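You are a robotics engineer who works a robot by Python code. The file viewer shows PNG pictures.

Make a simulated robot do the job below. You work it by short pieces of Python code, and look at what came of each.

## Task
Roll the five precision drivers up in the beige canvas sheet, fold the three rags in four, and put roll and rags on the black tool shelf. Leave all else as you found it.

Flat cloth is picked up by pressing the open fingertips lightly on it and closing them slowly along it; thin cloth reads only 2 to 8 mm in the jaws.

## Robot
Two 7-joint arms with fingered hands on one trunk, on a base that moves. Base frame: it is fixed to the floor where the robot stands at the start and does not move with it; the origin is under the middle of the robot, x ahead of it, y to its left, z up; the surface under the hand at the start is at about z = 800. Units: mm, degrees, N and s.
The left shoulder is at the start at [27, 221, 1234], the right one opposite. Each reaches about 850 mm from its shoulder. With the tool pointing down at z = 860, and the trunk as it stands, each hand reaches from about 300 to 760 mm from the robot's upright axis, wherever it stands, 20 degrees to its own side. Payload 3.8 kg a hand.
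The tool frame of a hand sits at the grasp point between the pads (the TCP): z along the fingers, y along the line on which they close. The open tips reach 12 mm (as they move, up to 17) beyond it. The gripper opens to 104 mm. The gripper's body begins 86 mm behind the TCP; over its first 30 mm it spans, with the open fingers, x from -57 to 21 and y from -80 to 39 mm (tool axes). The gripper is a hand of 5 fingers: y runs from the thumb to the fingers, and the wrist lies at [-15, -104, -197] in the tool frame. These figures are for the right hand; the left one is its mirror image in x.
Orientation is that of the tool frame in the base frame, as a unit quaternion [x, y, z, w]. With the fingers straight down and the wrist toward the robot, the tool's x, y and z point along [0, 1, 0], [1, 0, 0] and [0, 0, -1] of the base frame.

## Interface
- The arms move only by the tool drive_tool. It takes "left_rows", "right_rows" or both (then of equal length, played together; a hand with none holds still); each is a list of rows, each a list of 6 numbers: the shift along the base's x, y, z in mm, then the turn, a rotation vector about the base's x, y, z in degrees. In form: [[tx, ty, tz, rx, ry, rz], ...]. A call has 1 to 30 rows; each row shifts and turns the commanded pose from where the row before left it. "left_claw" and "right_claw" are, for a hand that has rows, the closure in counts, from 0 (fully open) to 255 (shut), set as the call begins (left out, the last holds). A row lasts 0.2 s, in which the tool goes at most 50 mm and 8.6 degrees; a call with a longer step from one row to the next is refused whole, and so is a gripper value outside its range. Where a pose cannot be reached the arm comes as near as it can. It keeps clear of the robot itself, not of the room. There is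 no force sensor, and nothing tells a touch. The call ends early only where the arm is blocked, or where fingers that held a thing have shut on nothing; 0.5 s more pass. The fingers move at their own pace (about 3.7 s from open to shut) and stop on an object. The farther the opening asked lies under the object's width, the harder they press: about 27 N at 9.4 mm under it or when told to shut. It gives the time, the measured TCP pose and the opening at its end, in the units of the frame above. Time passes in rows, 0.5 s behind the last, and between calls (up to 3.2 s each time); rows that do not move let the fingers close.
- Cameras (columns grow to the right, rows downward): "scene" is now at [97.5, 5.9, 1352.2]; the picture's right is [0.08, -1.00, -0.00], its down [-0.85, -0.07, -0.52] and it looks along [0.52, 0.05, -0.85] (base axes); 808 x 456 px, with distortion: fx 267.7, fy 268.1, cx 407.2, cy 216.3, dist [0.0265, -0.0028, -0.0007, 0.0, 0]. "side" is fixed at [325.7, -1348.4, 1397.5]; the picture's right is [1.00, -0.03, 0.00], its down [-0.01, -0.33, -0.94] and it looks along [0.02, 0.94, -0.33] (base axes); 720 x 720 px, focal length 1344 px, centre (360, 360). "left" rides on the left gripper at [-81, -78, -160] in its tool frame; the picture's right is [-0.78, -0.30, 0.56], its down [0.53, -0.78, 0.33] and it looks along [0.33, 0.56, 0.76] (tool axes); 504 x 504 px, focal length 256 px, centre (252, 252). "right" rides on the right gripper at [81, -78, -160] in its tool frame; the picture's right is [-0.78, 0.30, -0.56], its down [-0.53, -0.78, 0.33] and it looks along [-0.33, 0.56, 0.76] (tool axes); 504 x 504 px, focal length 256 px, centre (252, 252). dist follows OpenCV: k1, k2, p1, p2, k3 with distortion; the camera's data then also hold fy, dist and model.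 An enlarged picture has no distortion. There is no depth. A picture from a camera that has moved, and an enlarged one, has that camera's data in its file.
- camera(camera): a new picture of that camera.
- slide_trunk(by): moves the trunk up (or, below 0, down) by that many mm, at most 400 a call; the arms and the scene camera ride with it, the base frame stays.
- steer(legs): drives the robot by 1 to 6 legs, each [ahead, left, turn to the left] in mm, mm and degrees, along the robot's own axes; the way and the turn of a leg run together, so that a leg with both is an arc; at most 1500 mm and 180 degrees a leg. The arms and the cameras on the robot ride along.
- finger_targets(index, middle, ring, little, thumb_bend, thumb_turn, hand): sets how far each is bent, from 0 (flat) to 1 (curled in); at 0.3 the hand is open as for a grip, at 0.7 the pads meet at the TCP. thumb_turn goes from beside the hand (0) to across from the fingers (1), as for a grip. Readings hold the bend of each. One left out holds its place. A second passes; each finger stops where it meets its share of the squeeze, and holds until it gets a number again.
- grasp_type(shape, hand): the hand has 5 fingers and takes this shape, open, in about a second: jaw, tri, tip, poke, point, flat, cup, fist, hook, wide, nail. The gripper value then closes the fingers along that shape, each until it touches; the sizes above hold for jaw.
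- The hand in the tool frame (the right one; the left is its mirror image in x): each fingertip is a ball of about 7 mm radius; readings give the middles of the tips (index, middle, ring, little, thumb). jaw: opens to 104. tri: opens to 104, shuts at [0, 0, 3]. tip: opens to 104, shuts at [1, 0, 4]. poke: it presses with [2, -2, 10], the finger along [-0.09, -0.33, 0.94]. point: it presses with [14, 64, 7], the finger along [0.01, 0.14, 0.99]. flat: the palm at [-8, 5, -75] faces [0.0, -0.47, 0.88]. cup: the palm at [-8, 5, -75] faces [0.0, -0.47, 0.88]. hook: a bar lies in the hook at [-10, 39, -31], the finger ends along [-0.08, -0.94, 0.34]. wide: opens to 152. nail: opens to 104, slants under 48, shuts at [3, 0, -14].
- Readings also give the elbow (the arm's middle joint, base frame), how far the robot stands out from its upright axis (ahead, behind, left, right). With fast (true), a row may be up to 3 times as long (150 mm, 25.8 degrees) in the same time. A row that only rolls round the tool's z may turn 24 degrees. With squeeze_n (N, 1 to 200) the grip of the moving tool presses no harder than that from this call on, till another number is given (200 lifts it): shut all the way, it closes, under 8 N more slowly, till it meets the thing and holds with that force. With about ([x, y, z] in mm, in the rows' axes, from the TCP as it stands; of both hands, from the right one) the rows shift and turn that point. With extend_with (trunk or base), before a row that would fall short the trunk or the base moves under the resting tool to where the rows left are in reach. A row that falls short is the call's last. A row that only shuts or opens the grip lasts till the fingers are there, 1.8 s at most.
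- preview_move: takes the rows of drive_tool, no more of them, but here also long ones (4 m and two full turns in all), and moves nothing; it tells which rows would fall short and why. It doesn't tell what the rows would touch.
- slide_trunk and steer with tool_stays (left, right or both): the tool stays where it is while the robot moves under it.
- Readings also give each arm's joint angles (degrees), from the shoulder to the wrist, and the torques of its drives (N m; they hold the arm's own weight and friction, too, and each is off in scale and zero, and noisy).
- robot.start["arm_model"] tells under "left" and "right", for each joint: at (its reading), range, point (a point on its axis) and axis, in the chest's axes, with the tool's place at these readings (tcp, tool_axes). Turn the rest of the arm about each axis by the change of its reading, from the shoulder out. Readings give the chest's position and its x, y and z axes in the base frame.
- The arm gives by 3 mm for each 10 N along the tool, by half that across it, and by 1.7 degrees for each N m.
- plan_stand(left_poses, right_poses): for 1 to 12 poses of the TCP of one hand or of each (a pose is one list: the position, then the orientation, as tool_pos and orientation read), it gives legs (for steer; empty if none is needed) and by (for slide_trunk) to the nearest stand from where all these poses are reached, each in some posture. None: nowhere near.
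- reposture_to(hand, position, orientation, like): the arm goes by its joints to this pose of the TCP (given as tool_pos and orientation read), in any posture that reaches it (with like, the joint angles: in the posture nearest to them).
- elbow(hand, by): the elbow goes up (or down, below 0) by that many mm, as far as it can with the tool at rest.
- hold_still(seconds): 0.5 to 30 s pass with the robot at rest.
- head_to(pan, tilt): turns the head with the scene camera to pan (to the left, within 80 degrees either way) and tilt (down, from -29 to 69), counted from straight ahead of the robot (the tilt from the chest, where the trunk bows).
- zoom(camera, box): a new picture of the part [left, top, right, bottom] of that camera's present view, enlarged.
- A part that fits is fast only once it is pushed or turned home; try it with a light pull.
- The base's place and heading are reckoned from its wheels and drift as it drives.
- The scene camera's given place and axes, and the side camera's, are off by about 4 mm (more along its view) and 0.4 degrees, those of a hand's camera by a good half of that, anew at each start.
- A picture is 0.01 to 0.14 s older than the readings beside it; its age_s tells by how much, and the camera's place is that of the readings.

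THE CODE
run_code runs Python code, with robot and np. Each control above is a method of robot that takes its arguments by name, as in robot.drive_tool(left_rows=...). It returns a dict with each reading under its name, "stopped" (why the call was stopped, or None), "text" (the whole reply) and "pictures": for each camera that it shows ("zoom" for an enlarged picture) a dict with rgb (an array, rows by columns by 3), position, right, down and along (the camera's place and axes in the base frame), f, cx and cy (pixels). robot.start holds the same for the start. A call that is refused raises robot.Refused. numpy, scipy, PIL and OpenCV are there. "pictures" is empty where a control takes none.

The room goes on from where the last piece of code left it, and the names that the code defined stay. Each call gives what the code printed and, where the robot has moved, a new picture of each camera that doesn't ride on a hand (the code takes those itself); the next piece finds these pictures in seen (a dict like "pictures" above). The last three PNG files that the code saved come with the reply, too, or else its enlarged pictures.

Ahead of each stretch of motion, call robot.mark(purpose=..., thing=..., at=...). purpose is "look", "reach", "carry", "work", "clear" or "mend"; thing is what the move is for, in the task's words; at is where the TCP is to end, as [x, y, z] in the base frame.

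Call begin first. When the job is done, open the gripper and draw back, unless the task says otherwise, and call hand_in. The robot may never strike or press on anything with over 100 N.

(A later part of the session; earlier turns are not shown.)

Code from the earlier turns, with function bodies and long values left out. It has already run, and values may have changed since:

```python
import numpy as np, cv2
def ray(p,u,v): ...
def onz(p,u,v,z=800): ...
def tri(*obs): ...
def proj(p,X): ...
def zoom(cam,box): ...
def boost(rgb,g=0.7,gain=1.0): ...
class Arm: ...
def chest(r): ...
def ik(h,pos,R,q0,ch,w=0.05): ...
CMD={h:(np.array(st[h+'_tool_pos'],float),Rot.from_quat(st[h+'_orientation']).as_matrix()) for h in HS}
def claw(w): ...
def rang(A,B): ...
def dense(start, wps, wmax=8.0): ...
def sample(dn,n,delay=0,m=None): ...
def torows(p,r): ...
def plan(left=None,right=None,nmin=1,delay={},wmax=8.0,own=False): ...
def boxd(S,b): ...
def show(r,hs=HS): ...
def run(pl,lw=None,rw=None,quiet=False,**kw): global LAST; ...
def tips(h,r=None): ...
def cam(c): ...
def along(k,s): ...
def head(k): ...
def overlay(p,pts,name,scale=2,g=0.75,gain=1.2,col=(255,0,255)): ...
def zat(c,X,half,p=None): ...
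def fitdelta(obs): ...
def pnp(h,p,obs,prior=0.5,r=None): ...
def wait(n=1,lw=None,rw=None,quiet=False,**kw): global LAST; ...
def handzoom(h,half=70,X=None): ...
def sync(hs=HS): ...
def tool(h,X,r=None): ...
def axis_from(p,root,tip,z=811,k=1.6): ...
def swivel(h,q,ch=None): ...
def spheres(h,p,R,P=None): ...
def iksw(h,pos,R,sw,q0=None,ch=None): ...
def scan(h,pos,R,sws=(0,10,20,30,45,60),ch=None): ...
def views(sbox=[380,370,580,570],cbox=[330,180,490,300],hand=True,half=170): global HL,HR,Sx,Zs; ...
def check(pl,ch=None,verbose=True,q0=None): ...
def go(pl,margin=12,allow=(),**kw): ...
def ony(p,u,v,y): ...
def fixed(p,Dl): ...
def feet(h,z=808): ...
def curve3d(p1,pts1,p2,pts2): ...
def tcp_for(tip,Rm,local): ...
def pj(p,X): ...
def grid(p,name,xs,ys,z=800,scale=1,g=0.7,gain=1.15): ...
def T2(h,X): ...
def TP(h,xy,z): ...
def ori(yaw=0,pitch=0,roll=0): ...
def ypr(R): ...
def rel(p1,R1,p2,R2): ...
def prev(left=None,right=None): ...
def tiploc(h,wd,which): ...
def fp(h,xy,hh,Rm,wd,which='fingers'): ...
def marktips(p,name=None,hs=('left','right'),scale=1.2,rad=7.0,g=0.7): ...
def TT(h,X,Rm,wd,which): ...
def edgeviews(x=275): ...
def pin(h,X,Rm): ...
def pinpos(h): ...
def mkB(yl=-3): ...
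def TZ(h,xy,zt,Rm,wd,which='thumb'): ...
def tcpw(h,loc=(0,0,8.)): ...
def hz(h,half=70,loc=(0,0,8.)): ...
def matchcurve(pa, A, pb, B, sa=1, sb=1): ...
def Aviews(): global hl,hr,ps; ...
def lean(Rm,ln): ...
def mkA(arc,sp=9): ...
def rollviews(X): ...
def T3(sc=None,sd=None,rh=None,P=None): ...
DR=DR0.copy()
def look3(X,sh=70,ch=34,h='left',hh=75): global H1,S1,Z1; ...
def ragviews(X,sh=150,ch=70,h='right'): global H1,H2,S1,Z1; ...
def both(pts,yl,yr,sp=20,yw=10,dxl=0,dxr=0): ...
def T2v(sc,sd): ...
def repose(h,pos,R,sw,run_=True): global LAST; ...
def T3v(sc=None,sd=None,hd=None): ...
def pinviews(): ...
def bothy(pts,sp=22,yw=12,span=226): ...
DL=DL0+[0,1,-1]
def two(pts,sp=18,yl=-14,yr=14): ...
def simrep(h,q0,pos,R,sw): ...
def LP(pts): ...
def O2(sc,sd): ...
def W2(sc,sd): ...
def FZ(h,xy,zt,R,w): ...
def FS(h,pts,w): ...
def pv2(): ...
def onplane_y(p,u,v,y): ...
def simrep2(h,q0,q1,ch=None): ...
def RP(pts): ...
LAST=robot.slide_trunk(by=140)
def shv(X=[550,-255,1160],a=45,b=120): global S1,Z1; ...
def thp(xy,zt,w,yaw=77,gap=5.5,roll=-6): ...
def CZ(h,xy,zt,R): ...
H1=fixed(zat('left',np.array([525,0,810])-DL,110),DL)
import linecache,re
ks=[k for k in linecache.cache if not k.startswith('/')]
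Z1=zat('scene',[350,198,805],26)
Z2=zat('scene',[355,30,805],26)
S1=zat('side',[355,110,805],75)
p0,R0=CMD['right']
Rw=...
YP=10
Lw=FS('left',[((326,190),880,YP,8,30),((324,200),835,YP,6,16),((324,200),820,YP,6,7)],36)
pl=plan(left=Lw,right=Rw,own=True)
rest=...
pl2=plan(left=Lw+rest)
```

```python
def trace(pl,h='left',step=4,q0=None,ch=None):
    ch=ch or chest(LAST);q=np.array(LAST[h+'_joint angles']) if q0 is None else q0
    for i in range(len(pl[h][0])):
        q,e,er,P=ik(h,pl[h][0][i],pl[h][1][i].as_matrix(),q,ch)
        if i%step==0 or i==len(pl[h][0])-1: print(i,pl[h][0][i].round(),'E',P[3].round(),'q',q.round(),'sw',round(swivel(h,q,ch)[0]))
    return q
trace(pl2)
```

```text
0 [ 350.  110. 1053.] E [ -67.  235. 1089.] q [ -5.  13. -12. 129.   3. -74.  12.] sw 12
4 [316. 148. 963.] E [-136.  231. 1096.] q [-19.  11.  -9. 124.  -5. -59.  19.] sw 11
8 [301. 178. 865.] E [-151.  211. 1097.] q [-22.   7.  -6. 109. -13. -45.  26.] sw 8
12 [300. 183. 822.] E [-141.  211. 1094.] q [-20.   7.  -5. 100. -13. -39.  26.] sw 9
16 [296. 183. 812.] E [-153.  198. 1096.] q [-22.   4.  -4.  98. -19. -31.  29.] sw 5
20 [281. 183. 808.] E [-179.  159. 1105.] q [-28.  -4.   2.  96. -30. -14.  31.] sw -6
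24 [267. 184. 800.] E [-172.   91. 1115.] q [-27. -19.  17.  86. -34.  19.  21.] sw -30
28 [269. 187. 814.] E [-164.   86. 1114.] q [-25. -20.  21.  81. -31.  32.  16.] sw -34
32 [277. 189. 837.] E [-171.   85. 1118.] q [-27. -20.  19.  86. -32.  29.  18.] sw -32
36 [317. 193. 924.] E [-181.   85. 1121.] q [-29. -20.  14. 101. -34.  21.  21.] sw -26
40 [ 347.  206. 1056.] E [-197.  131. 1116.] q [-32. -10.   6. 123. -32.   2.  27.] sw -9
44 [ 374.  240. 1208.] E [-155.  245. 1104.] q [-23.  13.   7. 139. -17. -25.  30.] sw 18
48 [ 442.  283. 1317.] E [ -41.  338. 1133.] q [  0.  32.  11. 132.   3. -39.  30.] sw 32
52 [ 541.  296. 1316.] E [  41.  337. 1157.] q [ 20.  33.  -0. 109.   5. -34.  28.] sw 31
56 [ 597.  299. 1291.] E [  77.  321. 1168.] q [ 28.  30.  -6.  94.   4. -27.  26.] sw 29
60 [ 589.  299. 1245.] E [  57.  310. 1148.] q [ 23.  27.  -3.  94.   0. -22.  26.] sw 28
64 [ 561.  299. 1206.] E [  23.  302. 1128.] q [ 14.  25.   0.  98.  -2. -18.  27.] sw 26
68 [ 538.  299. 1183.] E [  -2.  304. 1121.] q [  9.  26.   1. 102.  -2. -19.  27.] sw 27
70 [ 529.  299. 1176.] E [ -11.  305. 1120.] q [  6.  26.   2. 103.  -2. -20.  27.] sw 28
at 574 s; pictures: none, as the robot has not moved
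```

```python
def PW(h,pts): return [(pin(h,X,ori(y,p)),ori(y,p),s) for X,y,p,s in pts]
for YP,pc in [(10,50),(5,50),(14,50),(10,65)]:
    Lw=FS('left',[((326,190),880,YP,8,30),((324,200),835,YP,6,16),((324,200),820,YP,6,7)],36)
    rest=FS('left',[((324,200),813,YP,6,3),((305,200),813,YP,18,4),((283,200),813,YP,42,4)],36)+PW('left',[((278,200,830),YP,44,6),((345,200,950),YP,48,25),((395,200,1200),YP+4,pc,40),((450,215,1305),YP+6,pc,35),((560,280,1305),YP,pc,25),((600,309,1275),YP-5,55,12),((560,309,1195),YP-5,55,12),((530,309,1168),YP-5,52,8)])
    pl2=plan(left=Lw+rest);print(YP,pc);res=check(pl2)
    if YP==10 and pc==50: trace(pl2)
```

```text
10 50
left end q [  9.   13.8  10.1 104.1  17.  -26.1  -3.6] elbow [   2.2  251.7 1102.8]
rows 71 {'left limit': (2, 33), 'left shelf': (14, 13, 71)} {'q2': (np.float64(-20.3), 25)}
0 [ 350.  110. 1053.] E [ -67.  235. 1089.] q [ -5.  13. -12. 129.   3. -74.  12.] sw 12
4 [316. 148. 963.] E [-136.  231. 1096.] q [-19.  11.  -8. 124.  -5. -59.  19.] sw 11
8 [301. 178. 865.] E [-151.  212. 1097.] q [-22.   7.  -6. 109. -13. -45.  26.] sw 8
12 [300. 183. 822.] E [-141.  211. 1094.] q [-20.   7.  -5. 100. -13. -39.  26.] sw 9
16 [295. 183. 811.] E [-154.  197. 1097.] q [-22.   4.  -4.  98. -19. -30.  29.] sw 5
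20 [280. 183. 808.] E [-180.  155. 1106.] q [-28.  -5.   2.  96. -31. -13.  31.] sw -8
24 [266. 184. 800.] E [-172.   91. 1116.] q [-27. -19.  17.  85. -34.  19.  20.] sw -31
28 [269. 187. 816.] E [-166.   86. 1115.] q [-26. -20.  20.  83. -32.  30.  17.] sw -33
32 [279. 190. 841.] E [-174.   85. 1119.] q [-28. -20.  18.  88. -33.  27.  19.] sw -31
36 [330. 190. 926.] E [-177.   92. 1117.] q [-28. -18.  12. 103. -34.  14.  22.] sw -24
40 [ 365.  190. 1058.] E [-177.  121. 1110.] q [-28. -11.   2. 123. -33. -10.  24.] sw -14
44 [ 395.  189. 1212.] E [-101.  144. 1087.] q [-12.  -6.  -4. 138. -27. -41.  15.] sw -8
48 [ 461.  209. 1313.] E [  38.  153. 1106.] q [ 16.  -5.  -0. 130. -20. -59.   7.] sw -4
52 [ 546.  261. 1313.] E [  91.  204. 1134.] q [ 28.   5.   7. 110.  -3. -52.   3.] sw 1
56 [ 589.  291. 1299.] E [ 101.  238. 1147.] q [ 31.  11.   8.  98.   9. -40.  -1.] sw 5
60 [ 592.  299. 1258.] E [  79.  252. 1136.] q [ 26.  14.   7.  95.  15. -30.  -4.] sw 10
64 [ 568.  299. 1216.] E [  45.  252. 1118.] q [ 18.  14.   8.  98.  16. -26.  -4.] sw 11
68 [ 545.  299. 1188.] E [  18.  252. 1107.] q [ 12.  14.   9. 101.  17. -25.  -4.] sw 12
71 [ 529.  299. 1176.] E [   2.  252. 1103.] q [  9.  14.  10. 104.  17. -26.  -4.] sw 13
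5 50
left end q [  8.3  20.6   8.5 102.6  29.3 -24.3  -8. ] elbow [  -2.2  284.1 1112.5]
rows 71 {'left leftwall': (43, 11, 58), 'left shelf': (14, 13, 71), 'left lever': (45, 16, 67)} {'q2': (np.float64(-10.1), 26)}
14 50
left end q [ 11.    2.9  14.8 105.   12.9 -27.9 -11.5] elbow [  12.8  199.6 1096.7]
rows 71 {'left limit': (2, 48), 'left shelf': (14, 13, 71)} {'q2': (np.float64(-22.0), 23)}
10 65
left end q [  7.8  22.2   4.7 104.1   7.8 -24.4  14.1] elbow [  -4.7  289.9 1114.3]
rows 71 {'left limit': (2, 33), 'left leftwall': (33, 16, 58), 'left lever': (44, 16, 65), 'left shelf': (14, 13, 71)} {'q2': (np.float64(-20.3), 25)}
at 574 s; pictures: none, as the robot has not moved
```

```python
YP=7
Lw=FS('left',[((326,190),880,YP,8,30),((324,200),835,YP,6,16),((324,200),820,YP,6,7),((324,200),814.5,YP,6,3)],36)
robot.mark(purpose='reach',thing='purple rag',at=[float(v) for v in Lw[-1][0]])
pl=plan(left=Lw,right=Rw,own=True)
go(pl,lw=36,rw=60,allow=('left table','right shelf'))
print(tips('left'))
look3([310,200,805],sh=60,ch=26,hh=85)
```

```text
left end q [-19.4   8.8  -5.5  98.8  -9.2 -37.4  22.9] elbow [-139.   219.1 1094.8]
right end q [ -8.9  60.  -30.1 119.6 -14.3 -29.2  67.6] elbow [ -71.  -510.4 1216.3]
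rows 17 {'right shelf': (37, 0, 1)} {'q2': (np.float64(8.8), 17)}
STOPPED time: 574.9
left_tool_pos: [314.3, 151.0, 958.7]
left_orientation: [0.696, 0.714, 0.055, 0.054]
left_grip_width: 35.7
left_shape: jaw
left_bend: [0.56, 0.56, 0.56, 0.56, 0.56, 1.0]
left_fingertips: [[-5.9, 24.7, 3.7], [11.2, 25.0, 3.9], [26.8, 26.3, -0.2], [42.8, 27.1, -11.7], [0.6, -25.8, 2.8]]
left_joint angles: [-19.4, 12.4, -8.0, 123.4, -3.8, -57.9, 17.8]
left_joint torques: [3.99, 1.01, 0.68, 7.52, -0.23, 0.72, -0.02]
left_elbow: [-138.1, 235.9, 1098.1]
right_tool_pos: [548.8, -224.1, 1206.6]
right_orientation: [0.698, 0.715, 0.016, 0.02]
right_grip_width: 57.1
right_shape: jaw
right_bend: [0.47, 0.47, 0.47, 0.47, 0.5, 1.0]
right_fingertips: [[6.1, 35.9, 3.5], [-11.2, 37.3, 4.5], [-27.9, 36.6, -0.1], [-43.1, 39.2, -12.8], [-0.6, -37.1, 3.3]]
right_joint angles: [61.9, 29.6, -42.7, 81.9, 37.3, -81.1, 29.9]
right_joint torques: [18.01, 0.96, 7.84, 4.07, -0.14, 0.74, -0.01]
right_elbow: [171.7, -392.0, 1272.3]
left joints allow a turn about the tool's z of: [240.0, -20.0]
right joints allow a turn about the tool's z of: [90.0, -80.0]
trunk travel left (down, up): [-447.0, 9.0]
robot x, y, heading: [-77.4, -45.9, -0.1]
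stands out: [700.0, 370.0, 340.0, 430.0]
chest position: [-111.3, -44.1, 1377.2]
chest axes: [[1.0, -0.0014, 0.0001], [0.0014, 1.0, 0.0002], [-0.0001, -0.0002, 1.0]]
head pan, tilt: [4.6, 46.1]
stopped in row 5 (right hand): the held thing left the tool; the commanded pose is now the measured one
t 574.9 stopped stopped in row 5 (right hand): the held thing left the tool; the commanded pose is now the measured one chest [-111.3, -44.1, 1377.2]
left [314.3 151.  958.7] err [ 14.2 -33.4 143.1] 6.2 w 35.7 elbow [-138.1, 235.9, 1098.1] q [-19.4, 12.4, -8.0, 123.4, -3.8, -57.9, 17.8] tq [3.99, 1.01, 0.68, 7.52, -0.23, 0.72, -0.02]
    tips [[-5.9, 24.7, 3.7], [11.2, 25.0, 3.9], [26.8, 26.3, -0.2], [42.8, 27.1, -11.7], [0.6, -25.8, 2.8]]
right [ 548.8 -224.1 1206.6] err [203.8  35.9 226.6] 25.4 w 57.1 elbow [171.7, -392.0, 1272.3] q [61.9, 29.6, -42.7, 81.9, 37.3, -81.1, 29.9] tq [18.01, 0.96, 7.84, 4.07, -0.14, 0.74, -0.01]
    tips [[6.1, 35.9, 3.5], [-11.2, 37.3, 4.5], [-27.9, 36.6, -0.1], [-43.1, 39.2, -12.8], [-0.6, -37.1, 3.3]]
Traceback (most recent call last):
  File "code296", line 5, in <module>
    go(pl,lw=36,rw=60,allow=('left table','right shelf'))
    ~~^^^^^^^^^^^^^^^^^^^^^^^^^^^^^^^^^^^^^^^^^^^^^^^^^^^
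  File "code47", line 33, in go
    if r['stopped']: sync(list(pl));raise SystemExit
                                    ^^^^^^^^^^^^^^^^
SystemExit
at 575 s; pictures: scene, side
```

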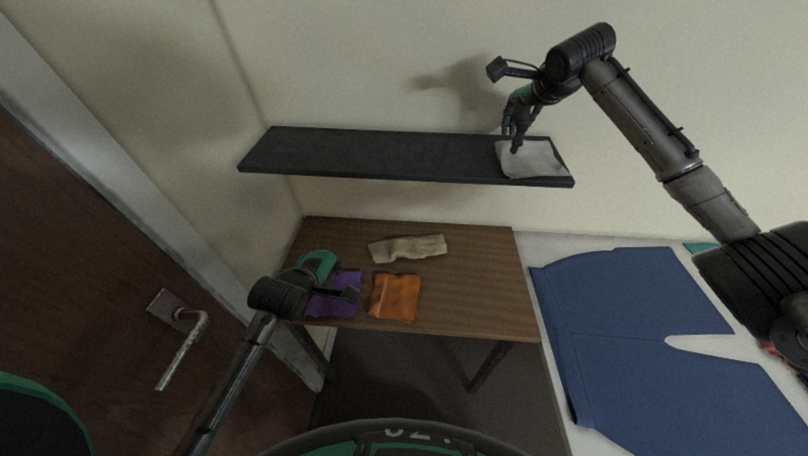

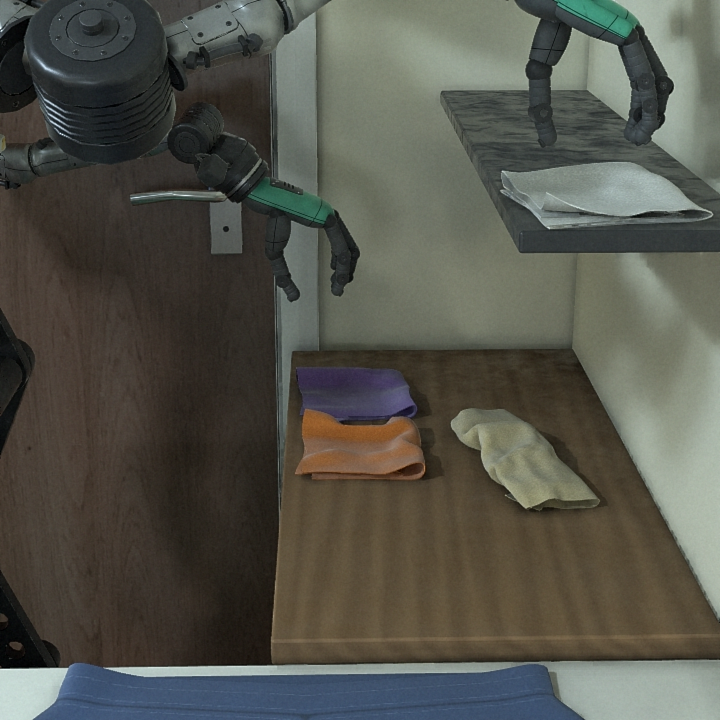

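```python
shv([555,-275,1160])
```

```text
at 575 s; pictures: a.png, c.png
```

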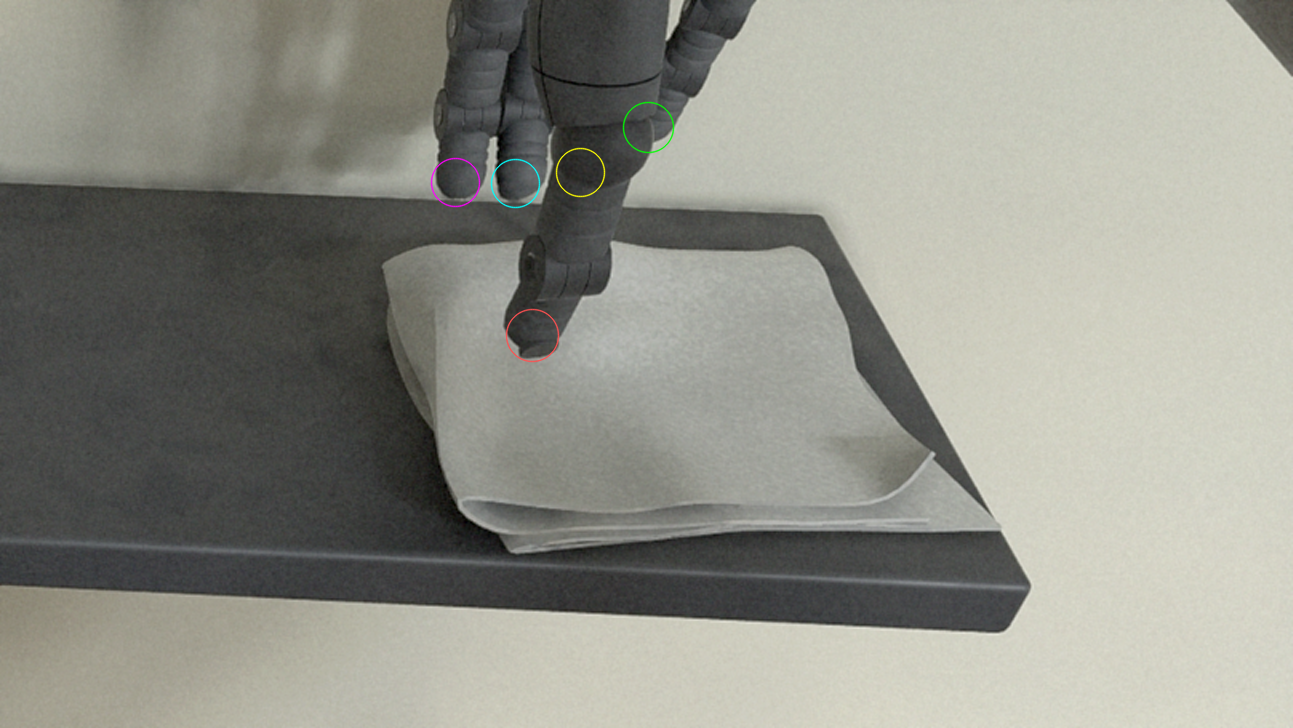

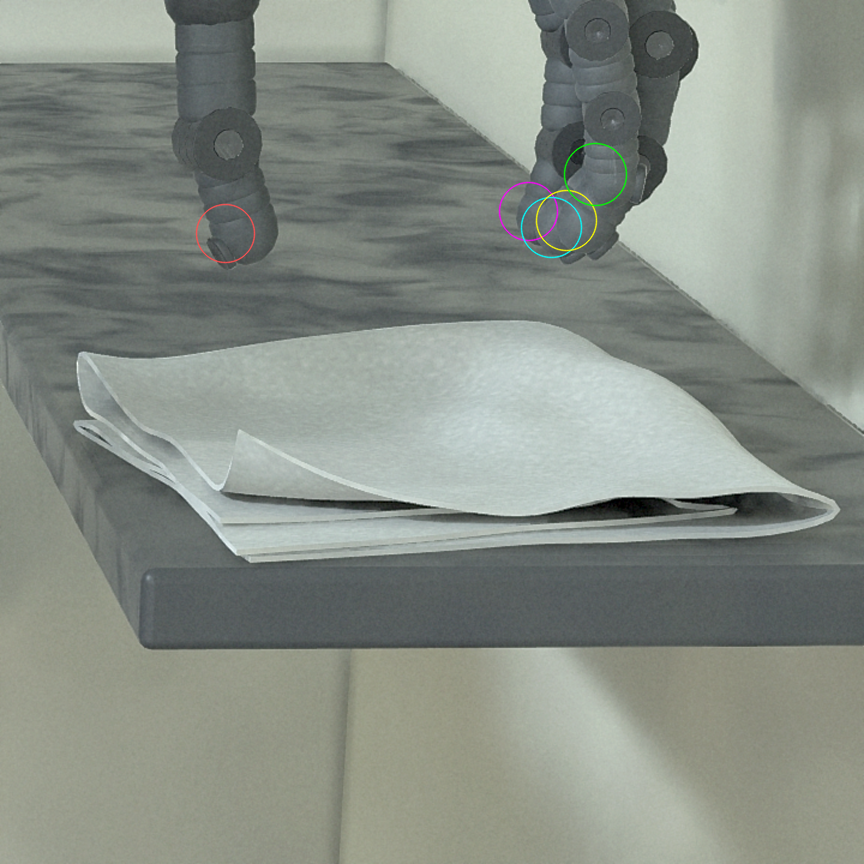

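```python
Rw=[(np.array([510,-230,1226.]),ori(4,9),20),(np.array([420,-240,1218.]),ori(8,22),34),(np.array([365,-255,1110.]),ori(12,30),38),(np.array([345,-260,980.]),ori(14,25),34)]
robot.mark(purpose='reach',thing='purple rag',at=[float(v) for v in Lw[-1][0]])
pl=plan(left=Lw,right=Rw,own=True)
go(pl,allow=('left table','right shelf'))
print(tips('left'))
look3([310,200,805],sh=60,ch=26,hh=85)
```

```text
left end q [-19.3   9.   -5.7  98.6  -9.2 -37.4  23.2] elbow [-138.8  220.  1095.1]
right end q [ -9.4  59.3 -29.3 119.5 -13.6 -29.   66.3] elbow [ -73.  -509.  1213.9]
rows 14 {} {'q2': (np.float64(9.0), 11)}
t 578.2 stopped None chest [-110.9, -44.1, 1376.8]
left [301.2 184.2 817.2] err [ 1.1 -0.2  1.6] 0.2 w 36.4 elbow [-136.0, 233.0, 1096.1] q [-19.1, 11.8, -7.8, 99.1, -10.1, -37.9, 27.3] tq [2.42, 1.32, 0.55, 5.1, 0.0, 0.3, -0.03]
    tips [[-5.9, 24.7, 3.7], [11.2, 25.0, 3.9], [26.8, 26.3, -0.2], [42.8, 27.1, -11.7], [0.6, -25.8, 2.8]]
right [ 345.3 -260.2  980.1] err [ 0.3 -0.2  0.1] 0.3 w 59.4 elbow [-72.9, -509.0, 1213.0] q [-9.8, 59.2, -28.9, 119.6, -13.6, -29.1, 66.0] tq [6.58, 6.63, 7.39, 5.91, -0.28, 0.42, 0.05]
    tips [[5.3, 37.3, 3.5], [-11.2, 37.3, 4.5], [-27.9, 36.6, -0.1], [-43.1, 39.2, -12.8], [0.1, -38.2, 3.1]]
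[[326.7 181.4 816.2]
 [324.9 198.4 816. ]
 [323.8 214.  820.2]
 [321.4 229.8 831.7]
 [276.  181.7 811.6]]
at 578 s; pictures: scene, side, c.png, a.png, b.png
```

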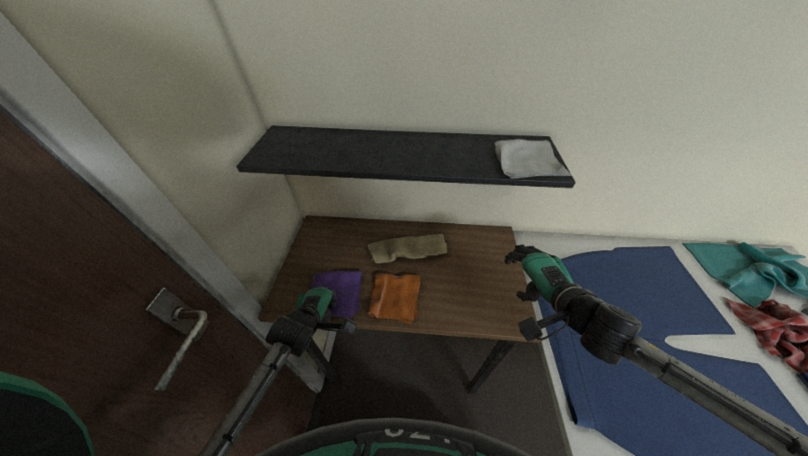

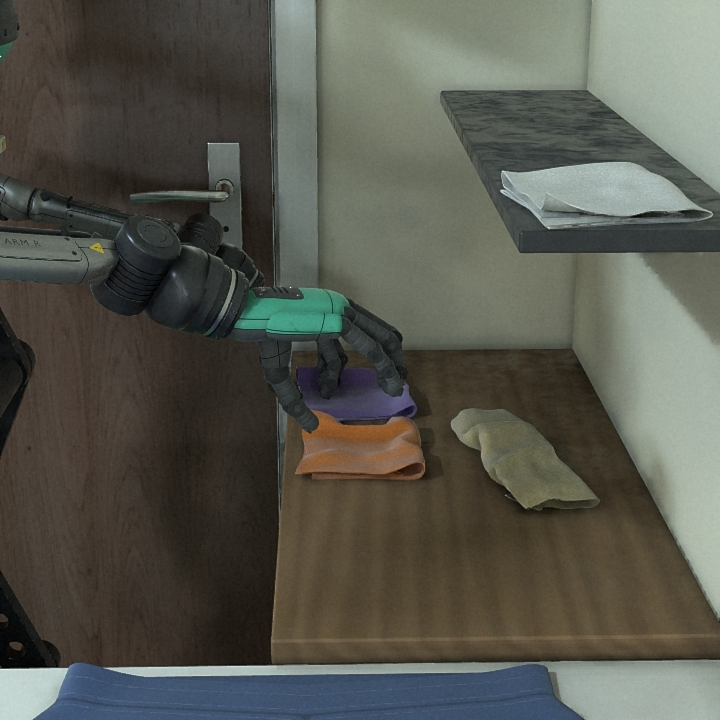

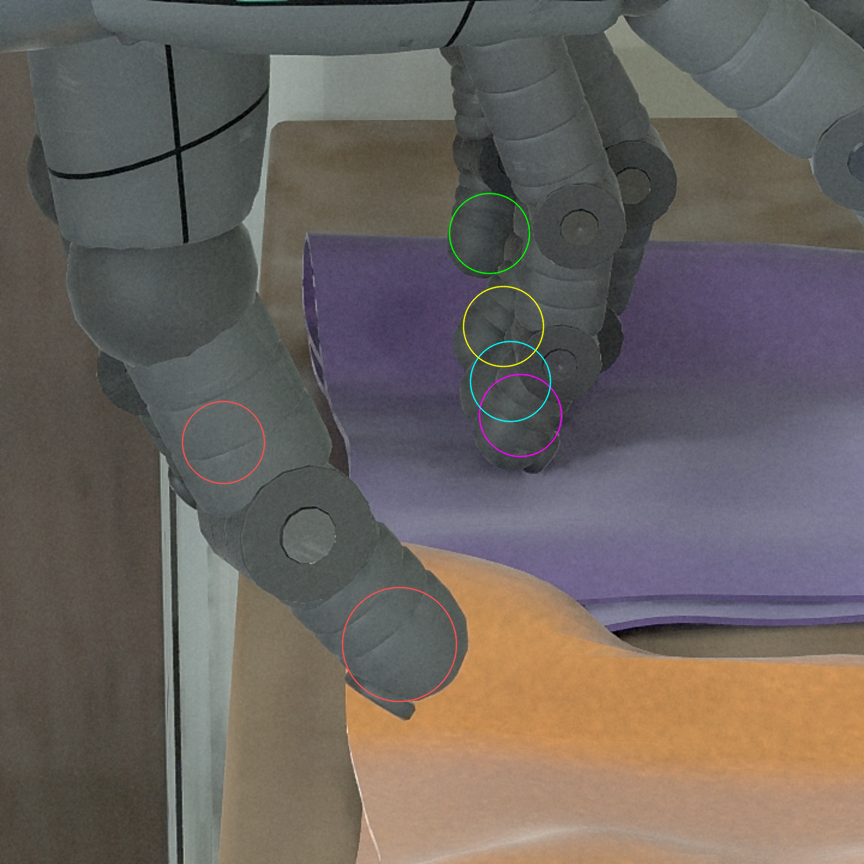

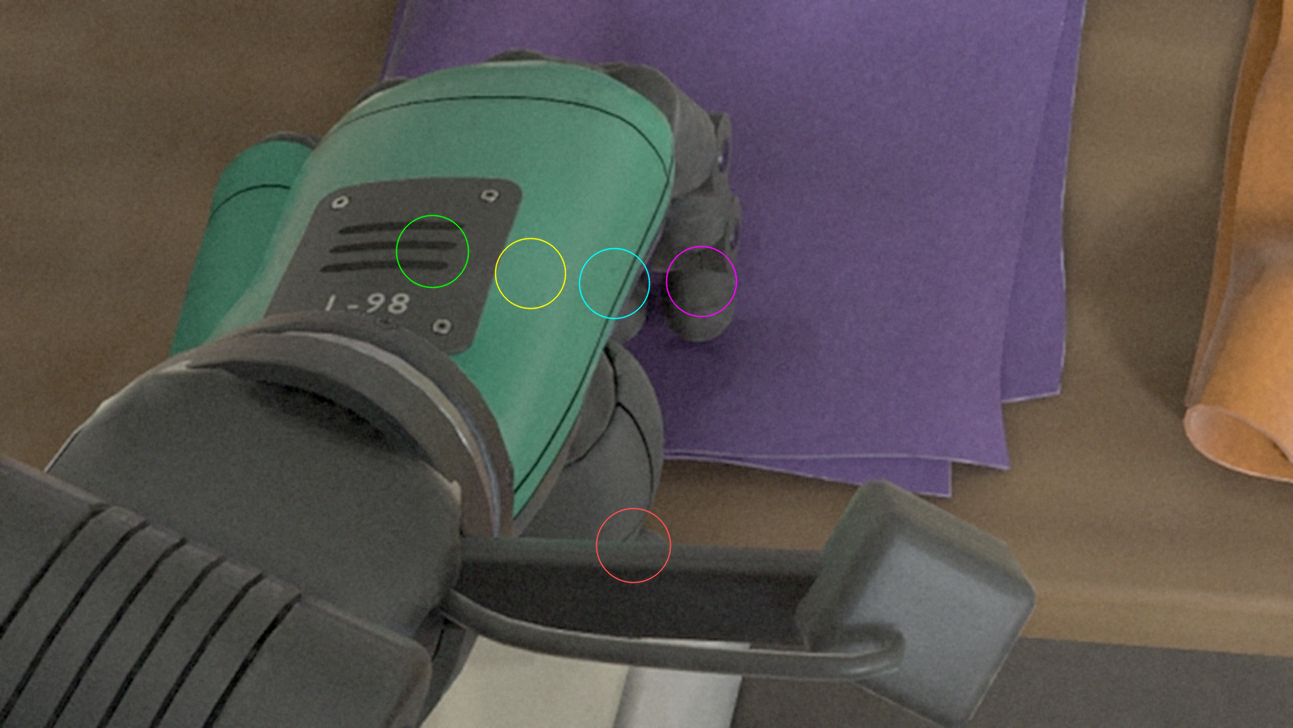

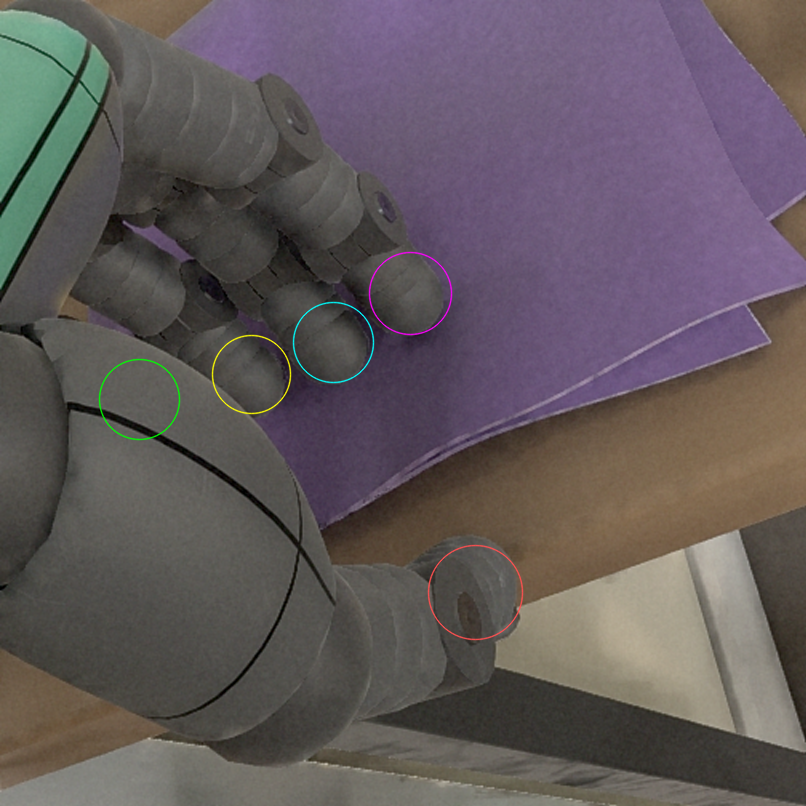

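```python
W_=FS('left',[((323,200),813.7,YP,6,2),((306,200),813.7,YP,17,4.5),((285,200),813.7,YP,42,4.5)],36)
robot.mark(purpose='work',thing='purple rag: slide its open end over the table edge',at=[float(v) for v in W_[-1][0]])
pl=plan(left=W_)
go(pl,allow=('left table',))
print(tips('left'))
def edgev(X,h='left'):
    global Z1,S1,H1
    D_=DL if h=='left' else DR
    S1=zat('side',X,45);Z1=zat('scene',[X[0]+35,X[1],X[2]],30);H1=fixed(zat(h,np.array(X)-D_,85),D_)
    marktips(S1,'c.png',hs=(h,));marktips(Z1,'a.png',scale=1.4,hs=(h,));marktips(H1,'b.png',scale=1.6,hs=(h,))
edgev([280,200,802])
```

```text
left end q [-25.6 -15.4  17.3  79.  -28.   30.3  15.9] elbow [-168.1  108.2 1108.8]
rows 10 {} {'q2': (np.float64(-15.4), 10)}
t 581.4 stopped None chest [-110.5, -44.5, 1377.2]
left [267.1 184.2 801.6] err [ 1.7 -0.7  2.2] 0.5 w 37.0 elbow [-151.2, 272.9, 1112.2] q [-22.3, 21.9, -27.2, 79.0, -114.8, -42.6, 140.6] tq [-1.15, 3.01, 0.18, 2.84, -0.02, -0.03, -0.07]
    tips [[-5.9, 24.7, 3.7], [11.2, 25.0, 3.9], [26.8, 26.3, -0.2], [42.8, 27.1, -11.7], [0.6, -25.8, 2.8]]
[[288.4 181.  815.5]
 [286.6 198.  815.6]
 [282.8 213.2 819.5]
 [273.7 228.1 828.6]
 [250.  182.6 782.1]]
at 582 s; pictures: scene, side, c.png, a.png, b.png
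```

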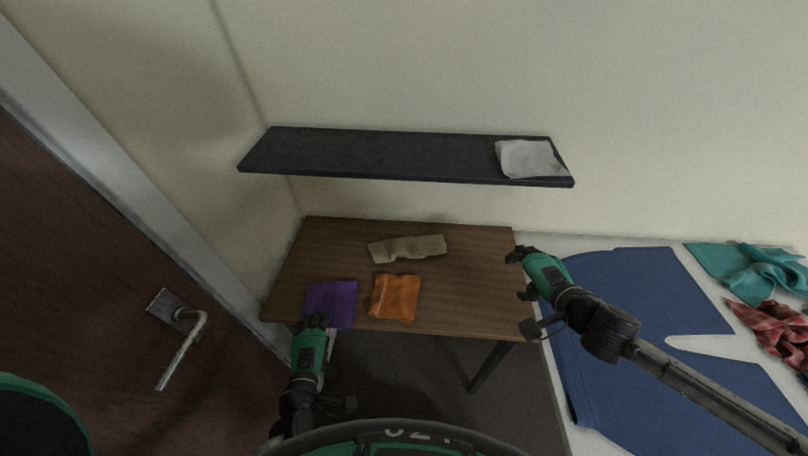

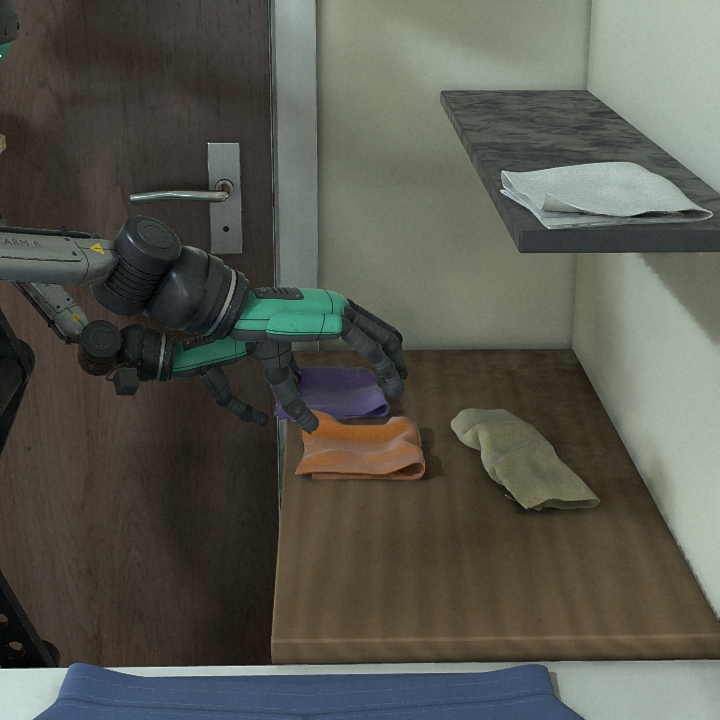

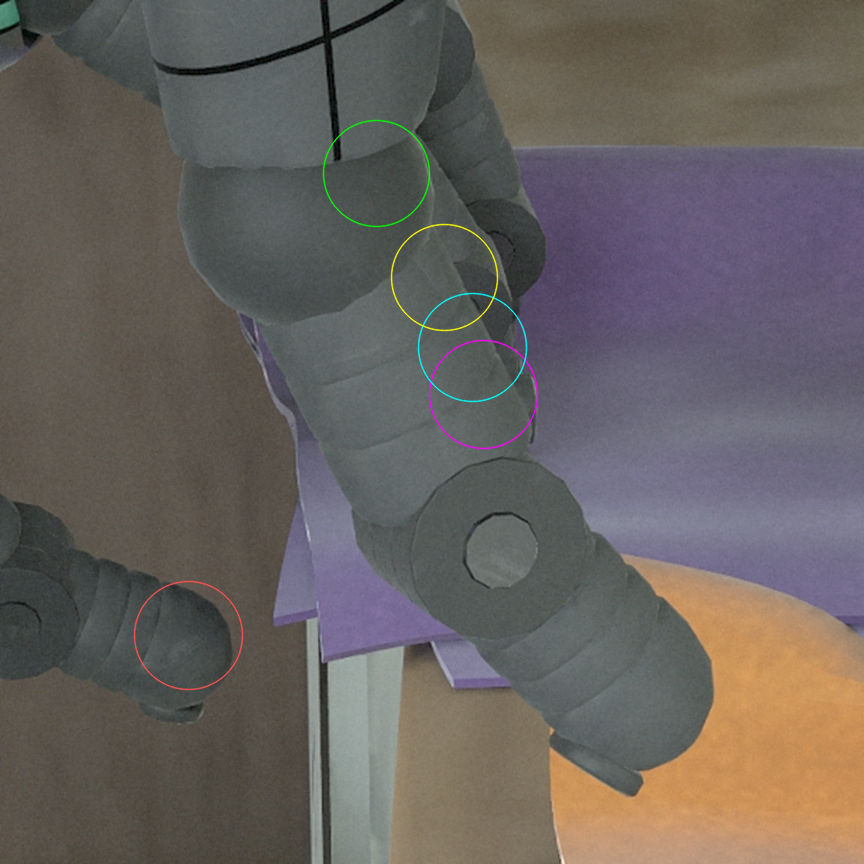

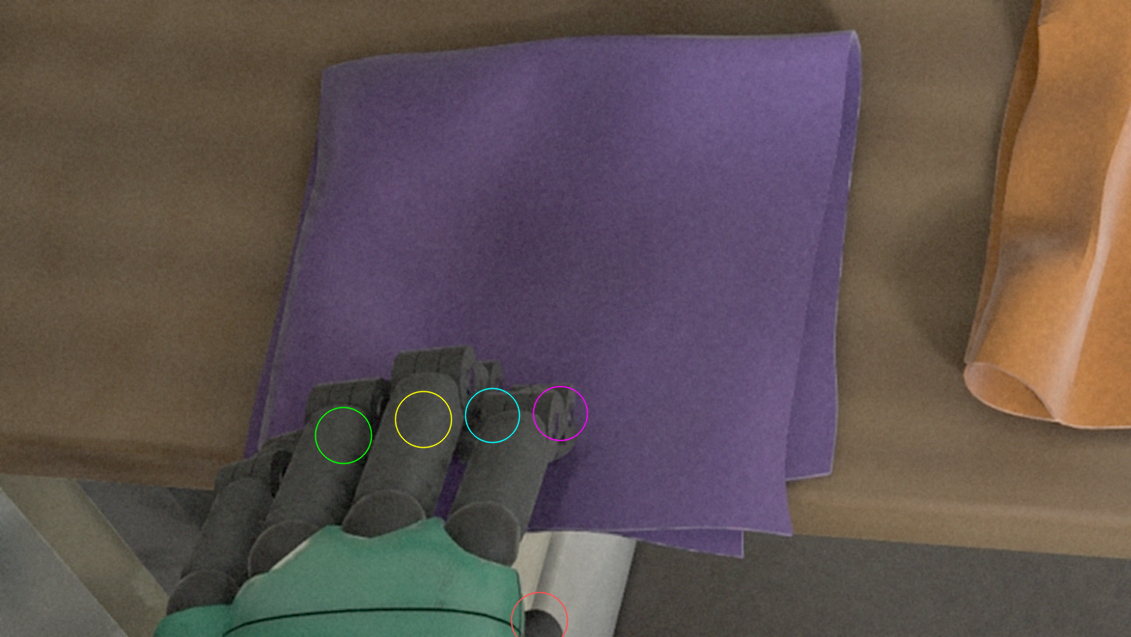

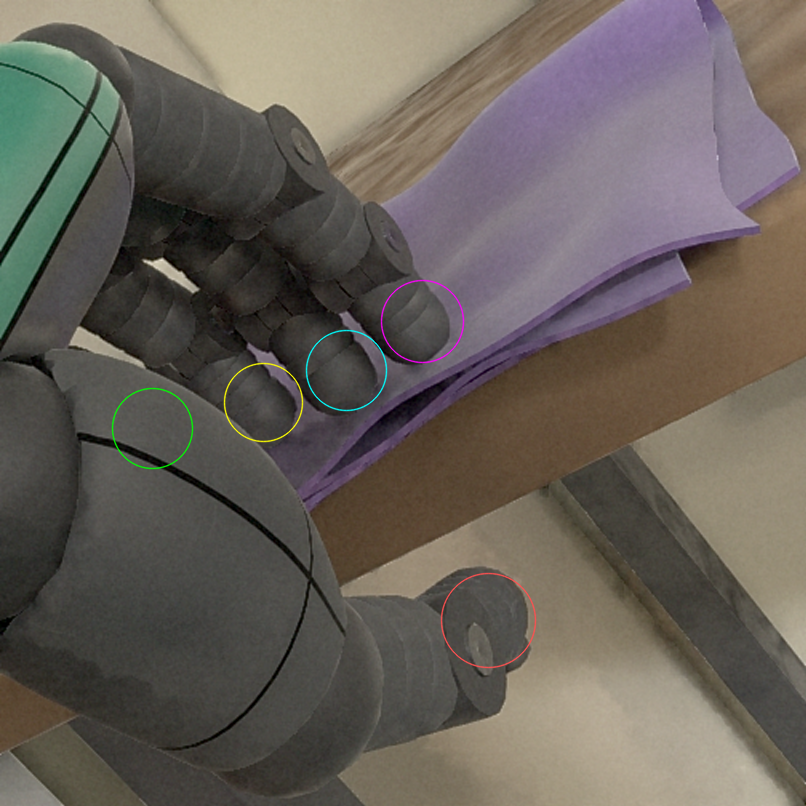

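```python
Rg=ori(YP,53)
W_=FS('left',[((280.5,200),813.9,YP,53,3)],36)
robot.mark(purpose='reach',thing='purple rag',at=[float(v) for v in FZ('left',[279.5,200],814.8,Rg,6)])
pl=plan(left=W_,nmin=3)
go(pl,allow=('left table',))
pl=plan(left=[(FZ('left',[279.5,200],814.8,Rg,6),Rg,2.0)],nmin=9)
go(pl,lw=0,squeeze_n=15,allow=('left table',))
print(tips('left'))
edgev([280,200,802])
```

```text
left end q [ -15.7   20.1  -33.9   63.7 -124.7  -59.1  153.5] elbow [-122.6  261.5 1101.5]
rows 3 {} {'q2': (np.float64(20.1), 3)}
t 582.5 stopped None chest [-110.4, -44.3, 1377.2]
left [265.3 185.4 797.8] err [1.3 0.1 2.1] 0.2 w 36.1 elbow [-123.0, 263.1, 1101.9] q [-15.8, 20.3, -34.0, 64.3, -124.2, -59.1, 153.0] tq [0.07, 2.28, 0.16, 2.33, -0.04, -0.23, -0.04]
    tips [[-5.9, 24.7, 3.7], [11.2, 25.0, 3.9], [26.8, 26.3, -0.2], [42.8, 27.1, -11.7], [0.6, -25.8, 2.8]]
left end q [ -16.8   21.4  -33.    68.1 -123.2  -57.   151.2] elbow [-126.7  268.6 1104.4]
rows 9 {} {'q2': (np.float64(20.2), 0)}
t 587.0 stopped None chest [-110.3, -44.1, 1377.2]
left [272.7 186.1 809.5] err [ 0.7 -0.3  0.9] 0.2 w 12.2 elbow [-127.0, 269.0, 1105.1] q [-16.9, 21.4, -32.9, 68.6, -122.7, -56.7, 150.7] tq [0.97, 3.11, 1.0, 4.17, -0.28, -0.82, -0.05]
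    tips [[-6.2, 21.6, 3.5], [11.0, 20.9, 3.6], [27.6, 16.6, -0.1], [43.0, 18.6, -12.2], [-1.3, 3.4, -0.2]]
[[289.2 182.  824.6]
 [286.7 199.  824. ]
 [279.1 214.7 822.8]
 [268.8 229.  831.7]
 [274.7 185.1 812.3]]
at 587 s; pictures: scene, side, c.png, a.png, b.png
```

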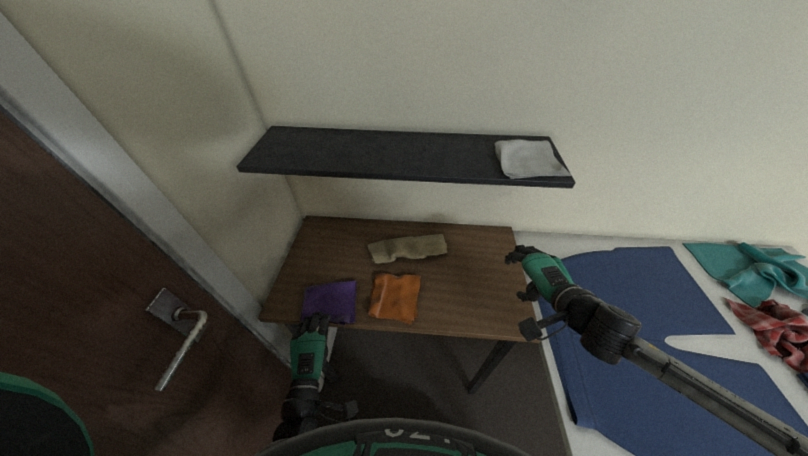

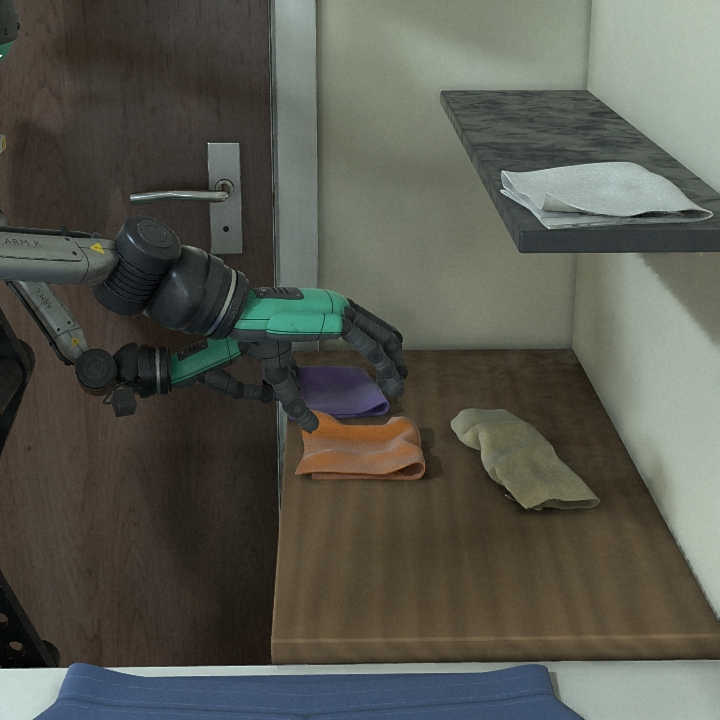

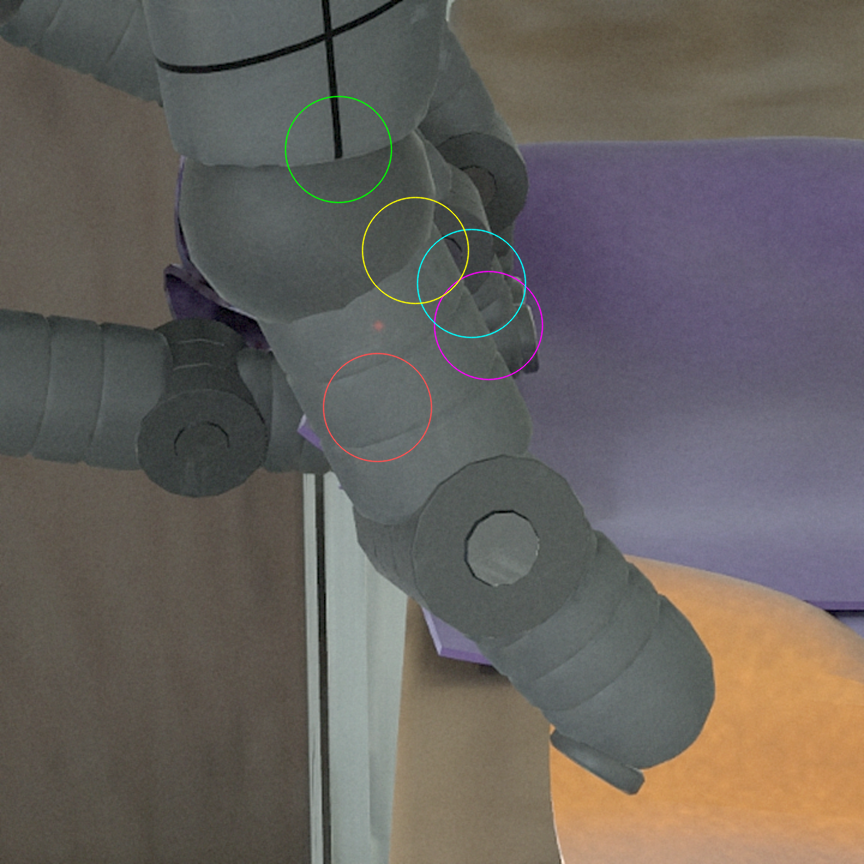

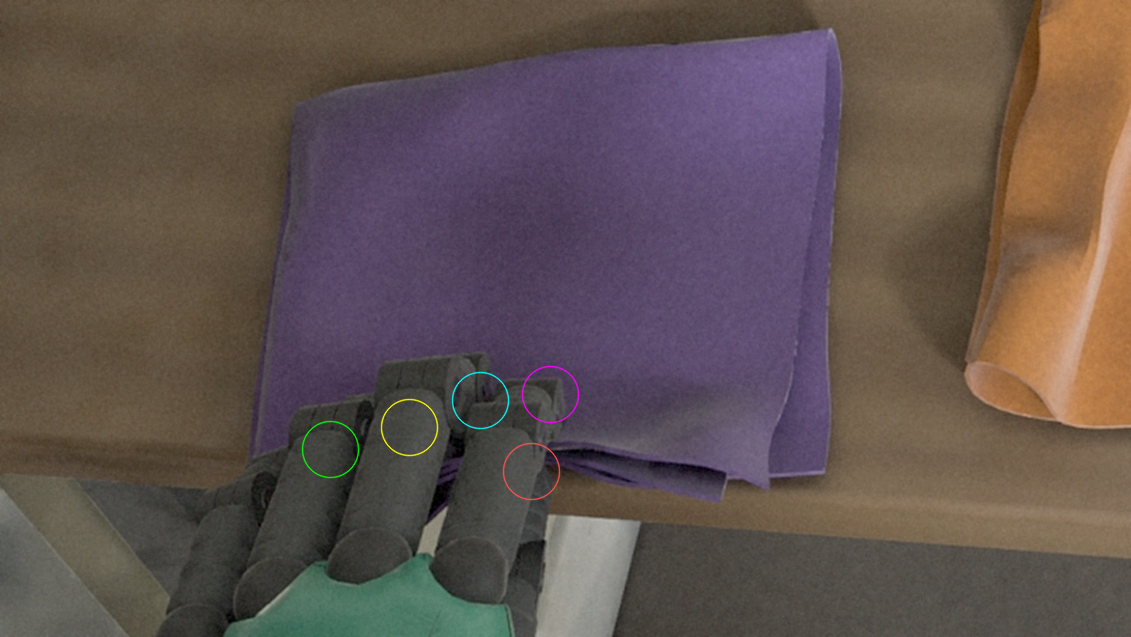

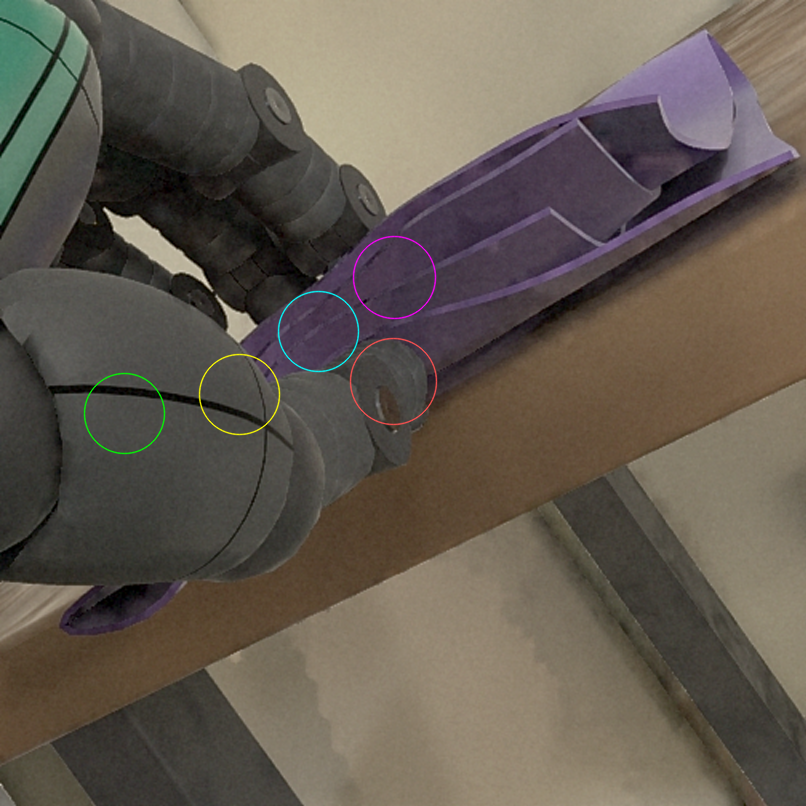

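```python
PINL=np.array([0,12,2.])
def PW(h,pts,loc=None):
    loc=PINL if loc is None else loc
    return [(tcp_for(T2(h,X),ori(y,p),loc),ori(y,p),s) for X,y,p,s in pts]
def pinw(h,loc=None):
    loc=PINL if loc is None else loc
    return CMD[h][0]+CMD[h][1]@loc+(DL if h=='left' else DR)
print(pinw('left'))
W_=PW('left',[((284,198,828),YP,53,5),((305,198,868),YP,52,10)])
robot.mark(purpose='carry',thing='purple rag',at=[520.,299.,1165.])
go(plan(left=W_),allow=('left table',))
print(tips('left'))
edgev([310,200,850])
```

```text
[279.2 197.4 812. ]
left end q [ -22.1   24.7  -27.1   85.5 -116.6  -47.1  140.4] elbow [-147.6  286.8 1116.5]
rows 9 {'left leftwall': (42, 16, 9)} {'q2': (np.float64(21.5), 0)}
t 589.5 stopped None chest [-110.2, -44.0, 1377.0]
left [297.9 186.8 864.6] err [ 0.3 -0.1 -0.2] 0.2 w 12.8 elbow [-148.0, 284.9, 1116.0] q [-22.2, 24.1, -26.7, 85.4, -117.1, -46.9, 140.4] tq [1.66, 3.73, 1.56, 5.64, -0.51, -1.12, 0.02]
    tips [[-6.2, 20.5, 4.6], [11.0, 20.9, 3.6], [27.6, 16.6, -0.1], [43.0, 18.6, -12.2], [-0.2, 4.1, -0.4]]
[[314.8 182.7 877.9]
 [312.1 199.7 878.9]
 [304.5 215.5 877.7]
 [294.3 229.7 886.8]
 [300.1 186.9 868.1]]
at 590 s; pictures: scene, side, c.png, a.png, b.png
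```

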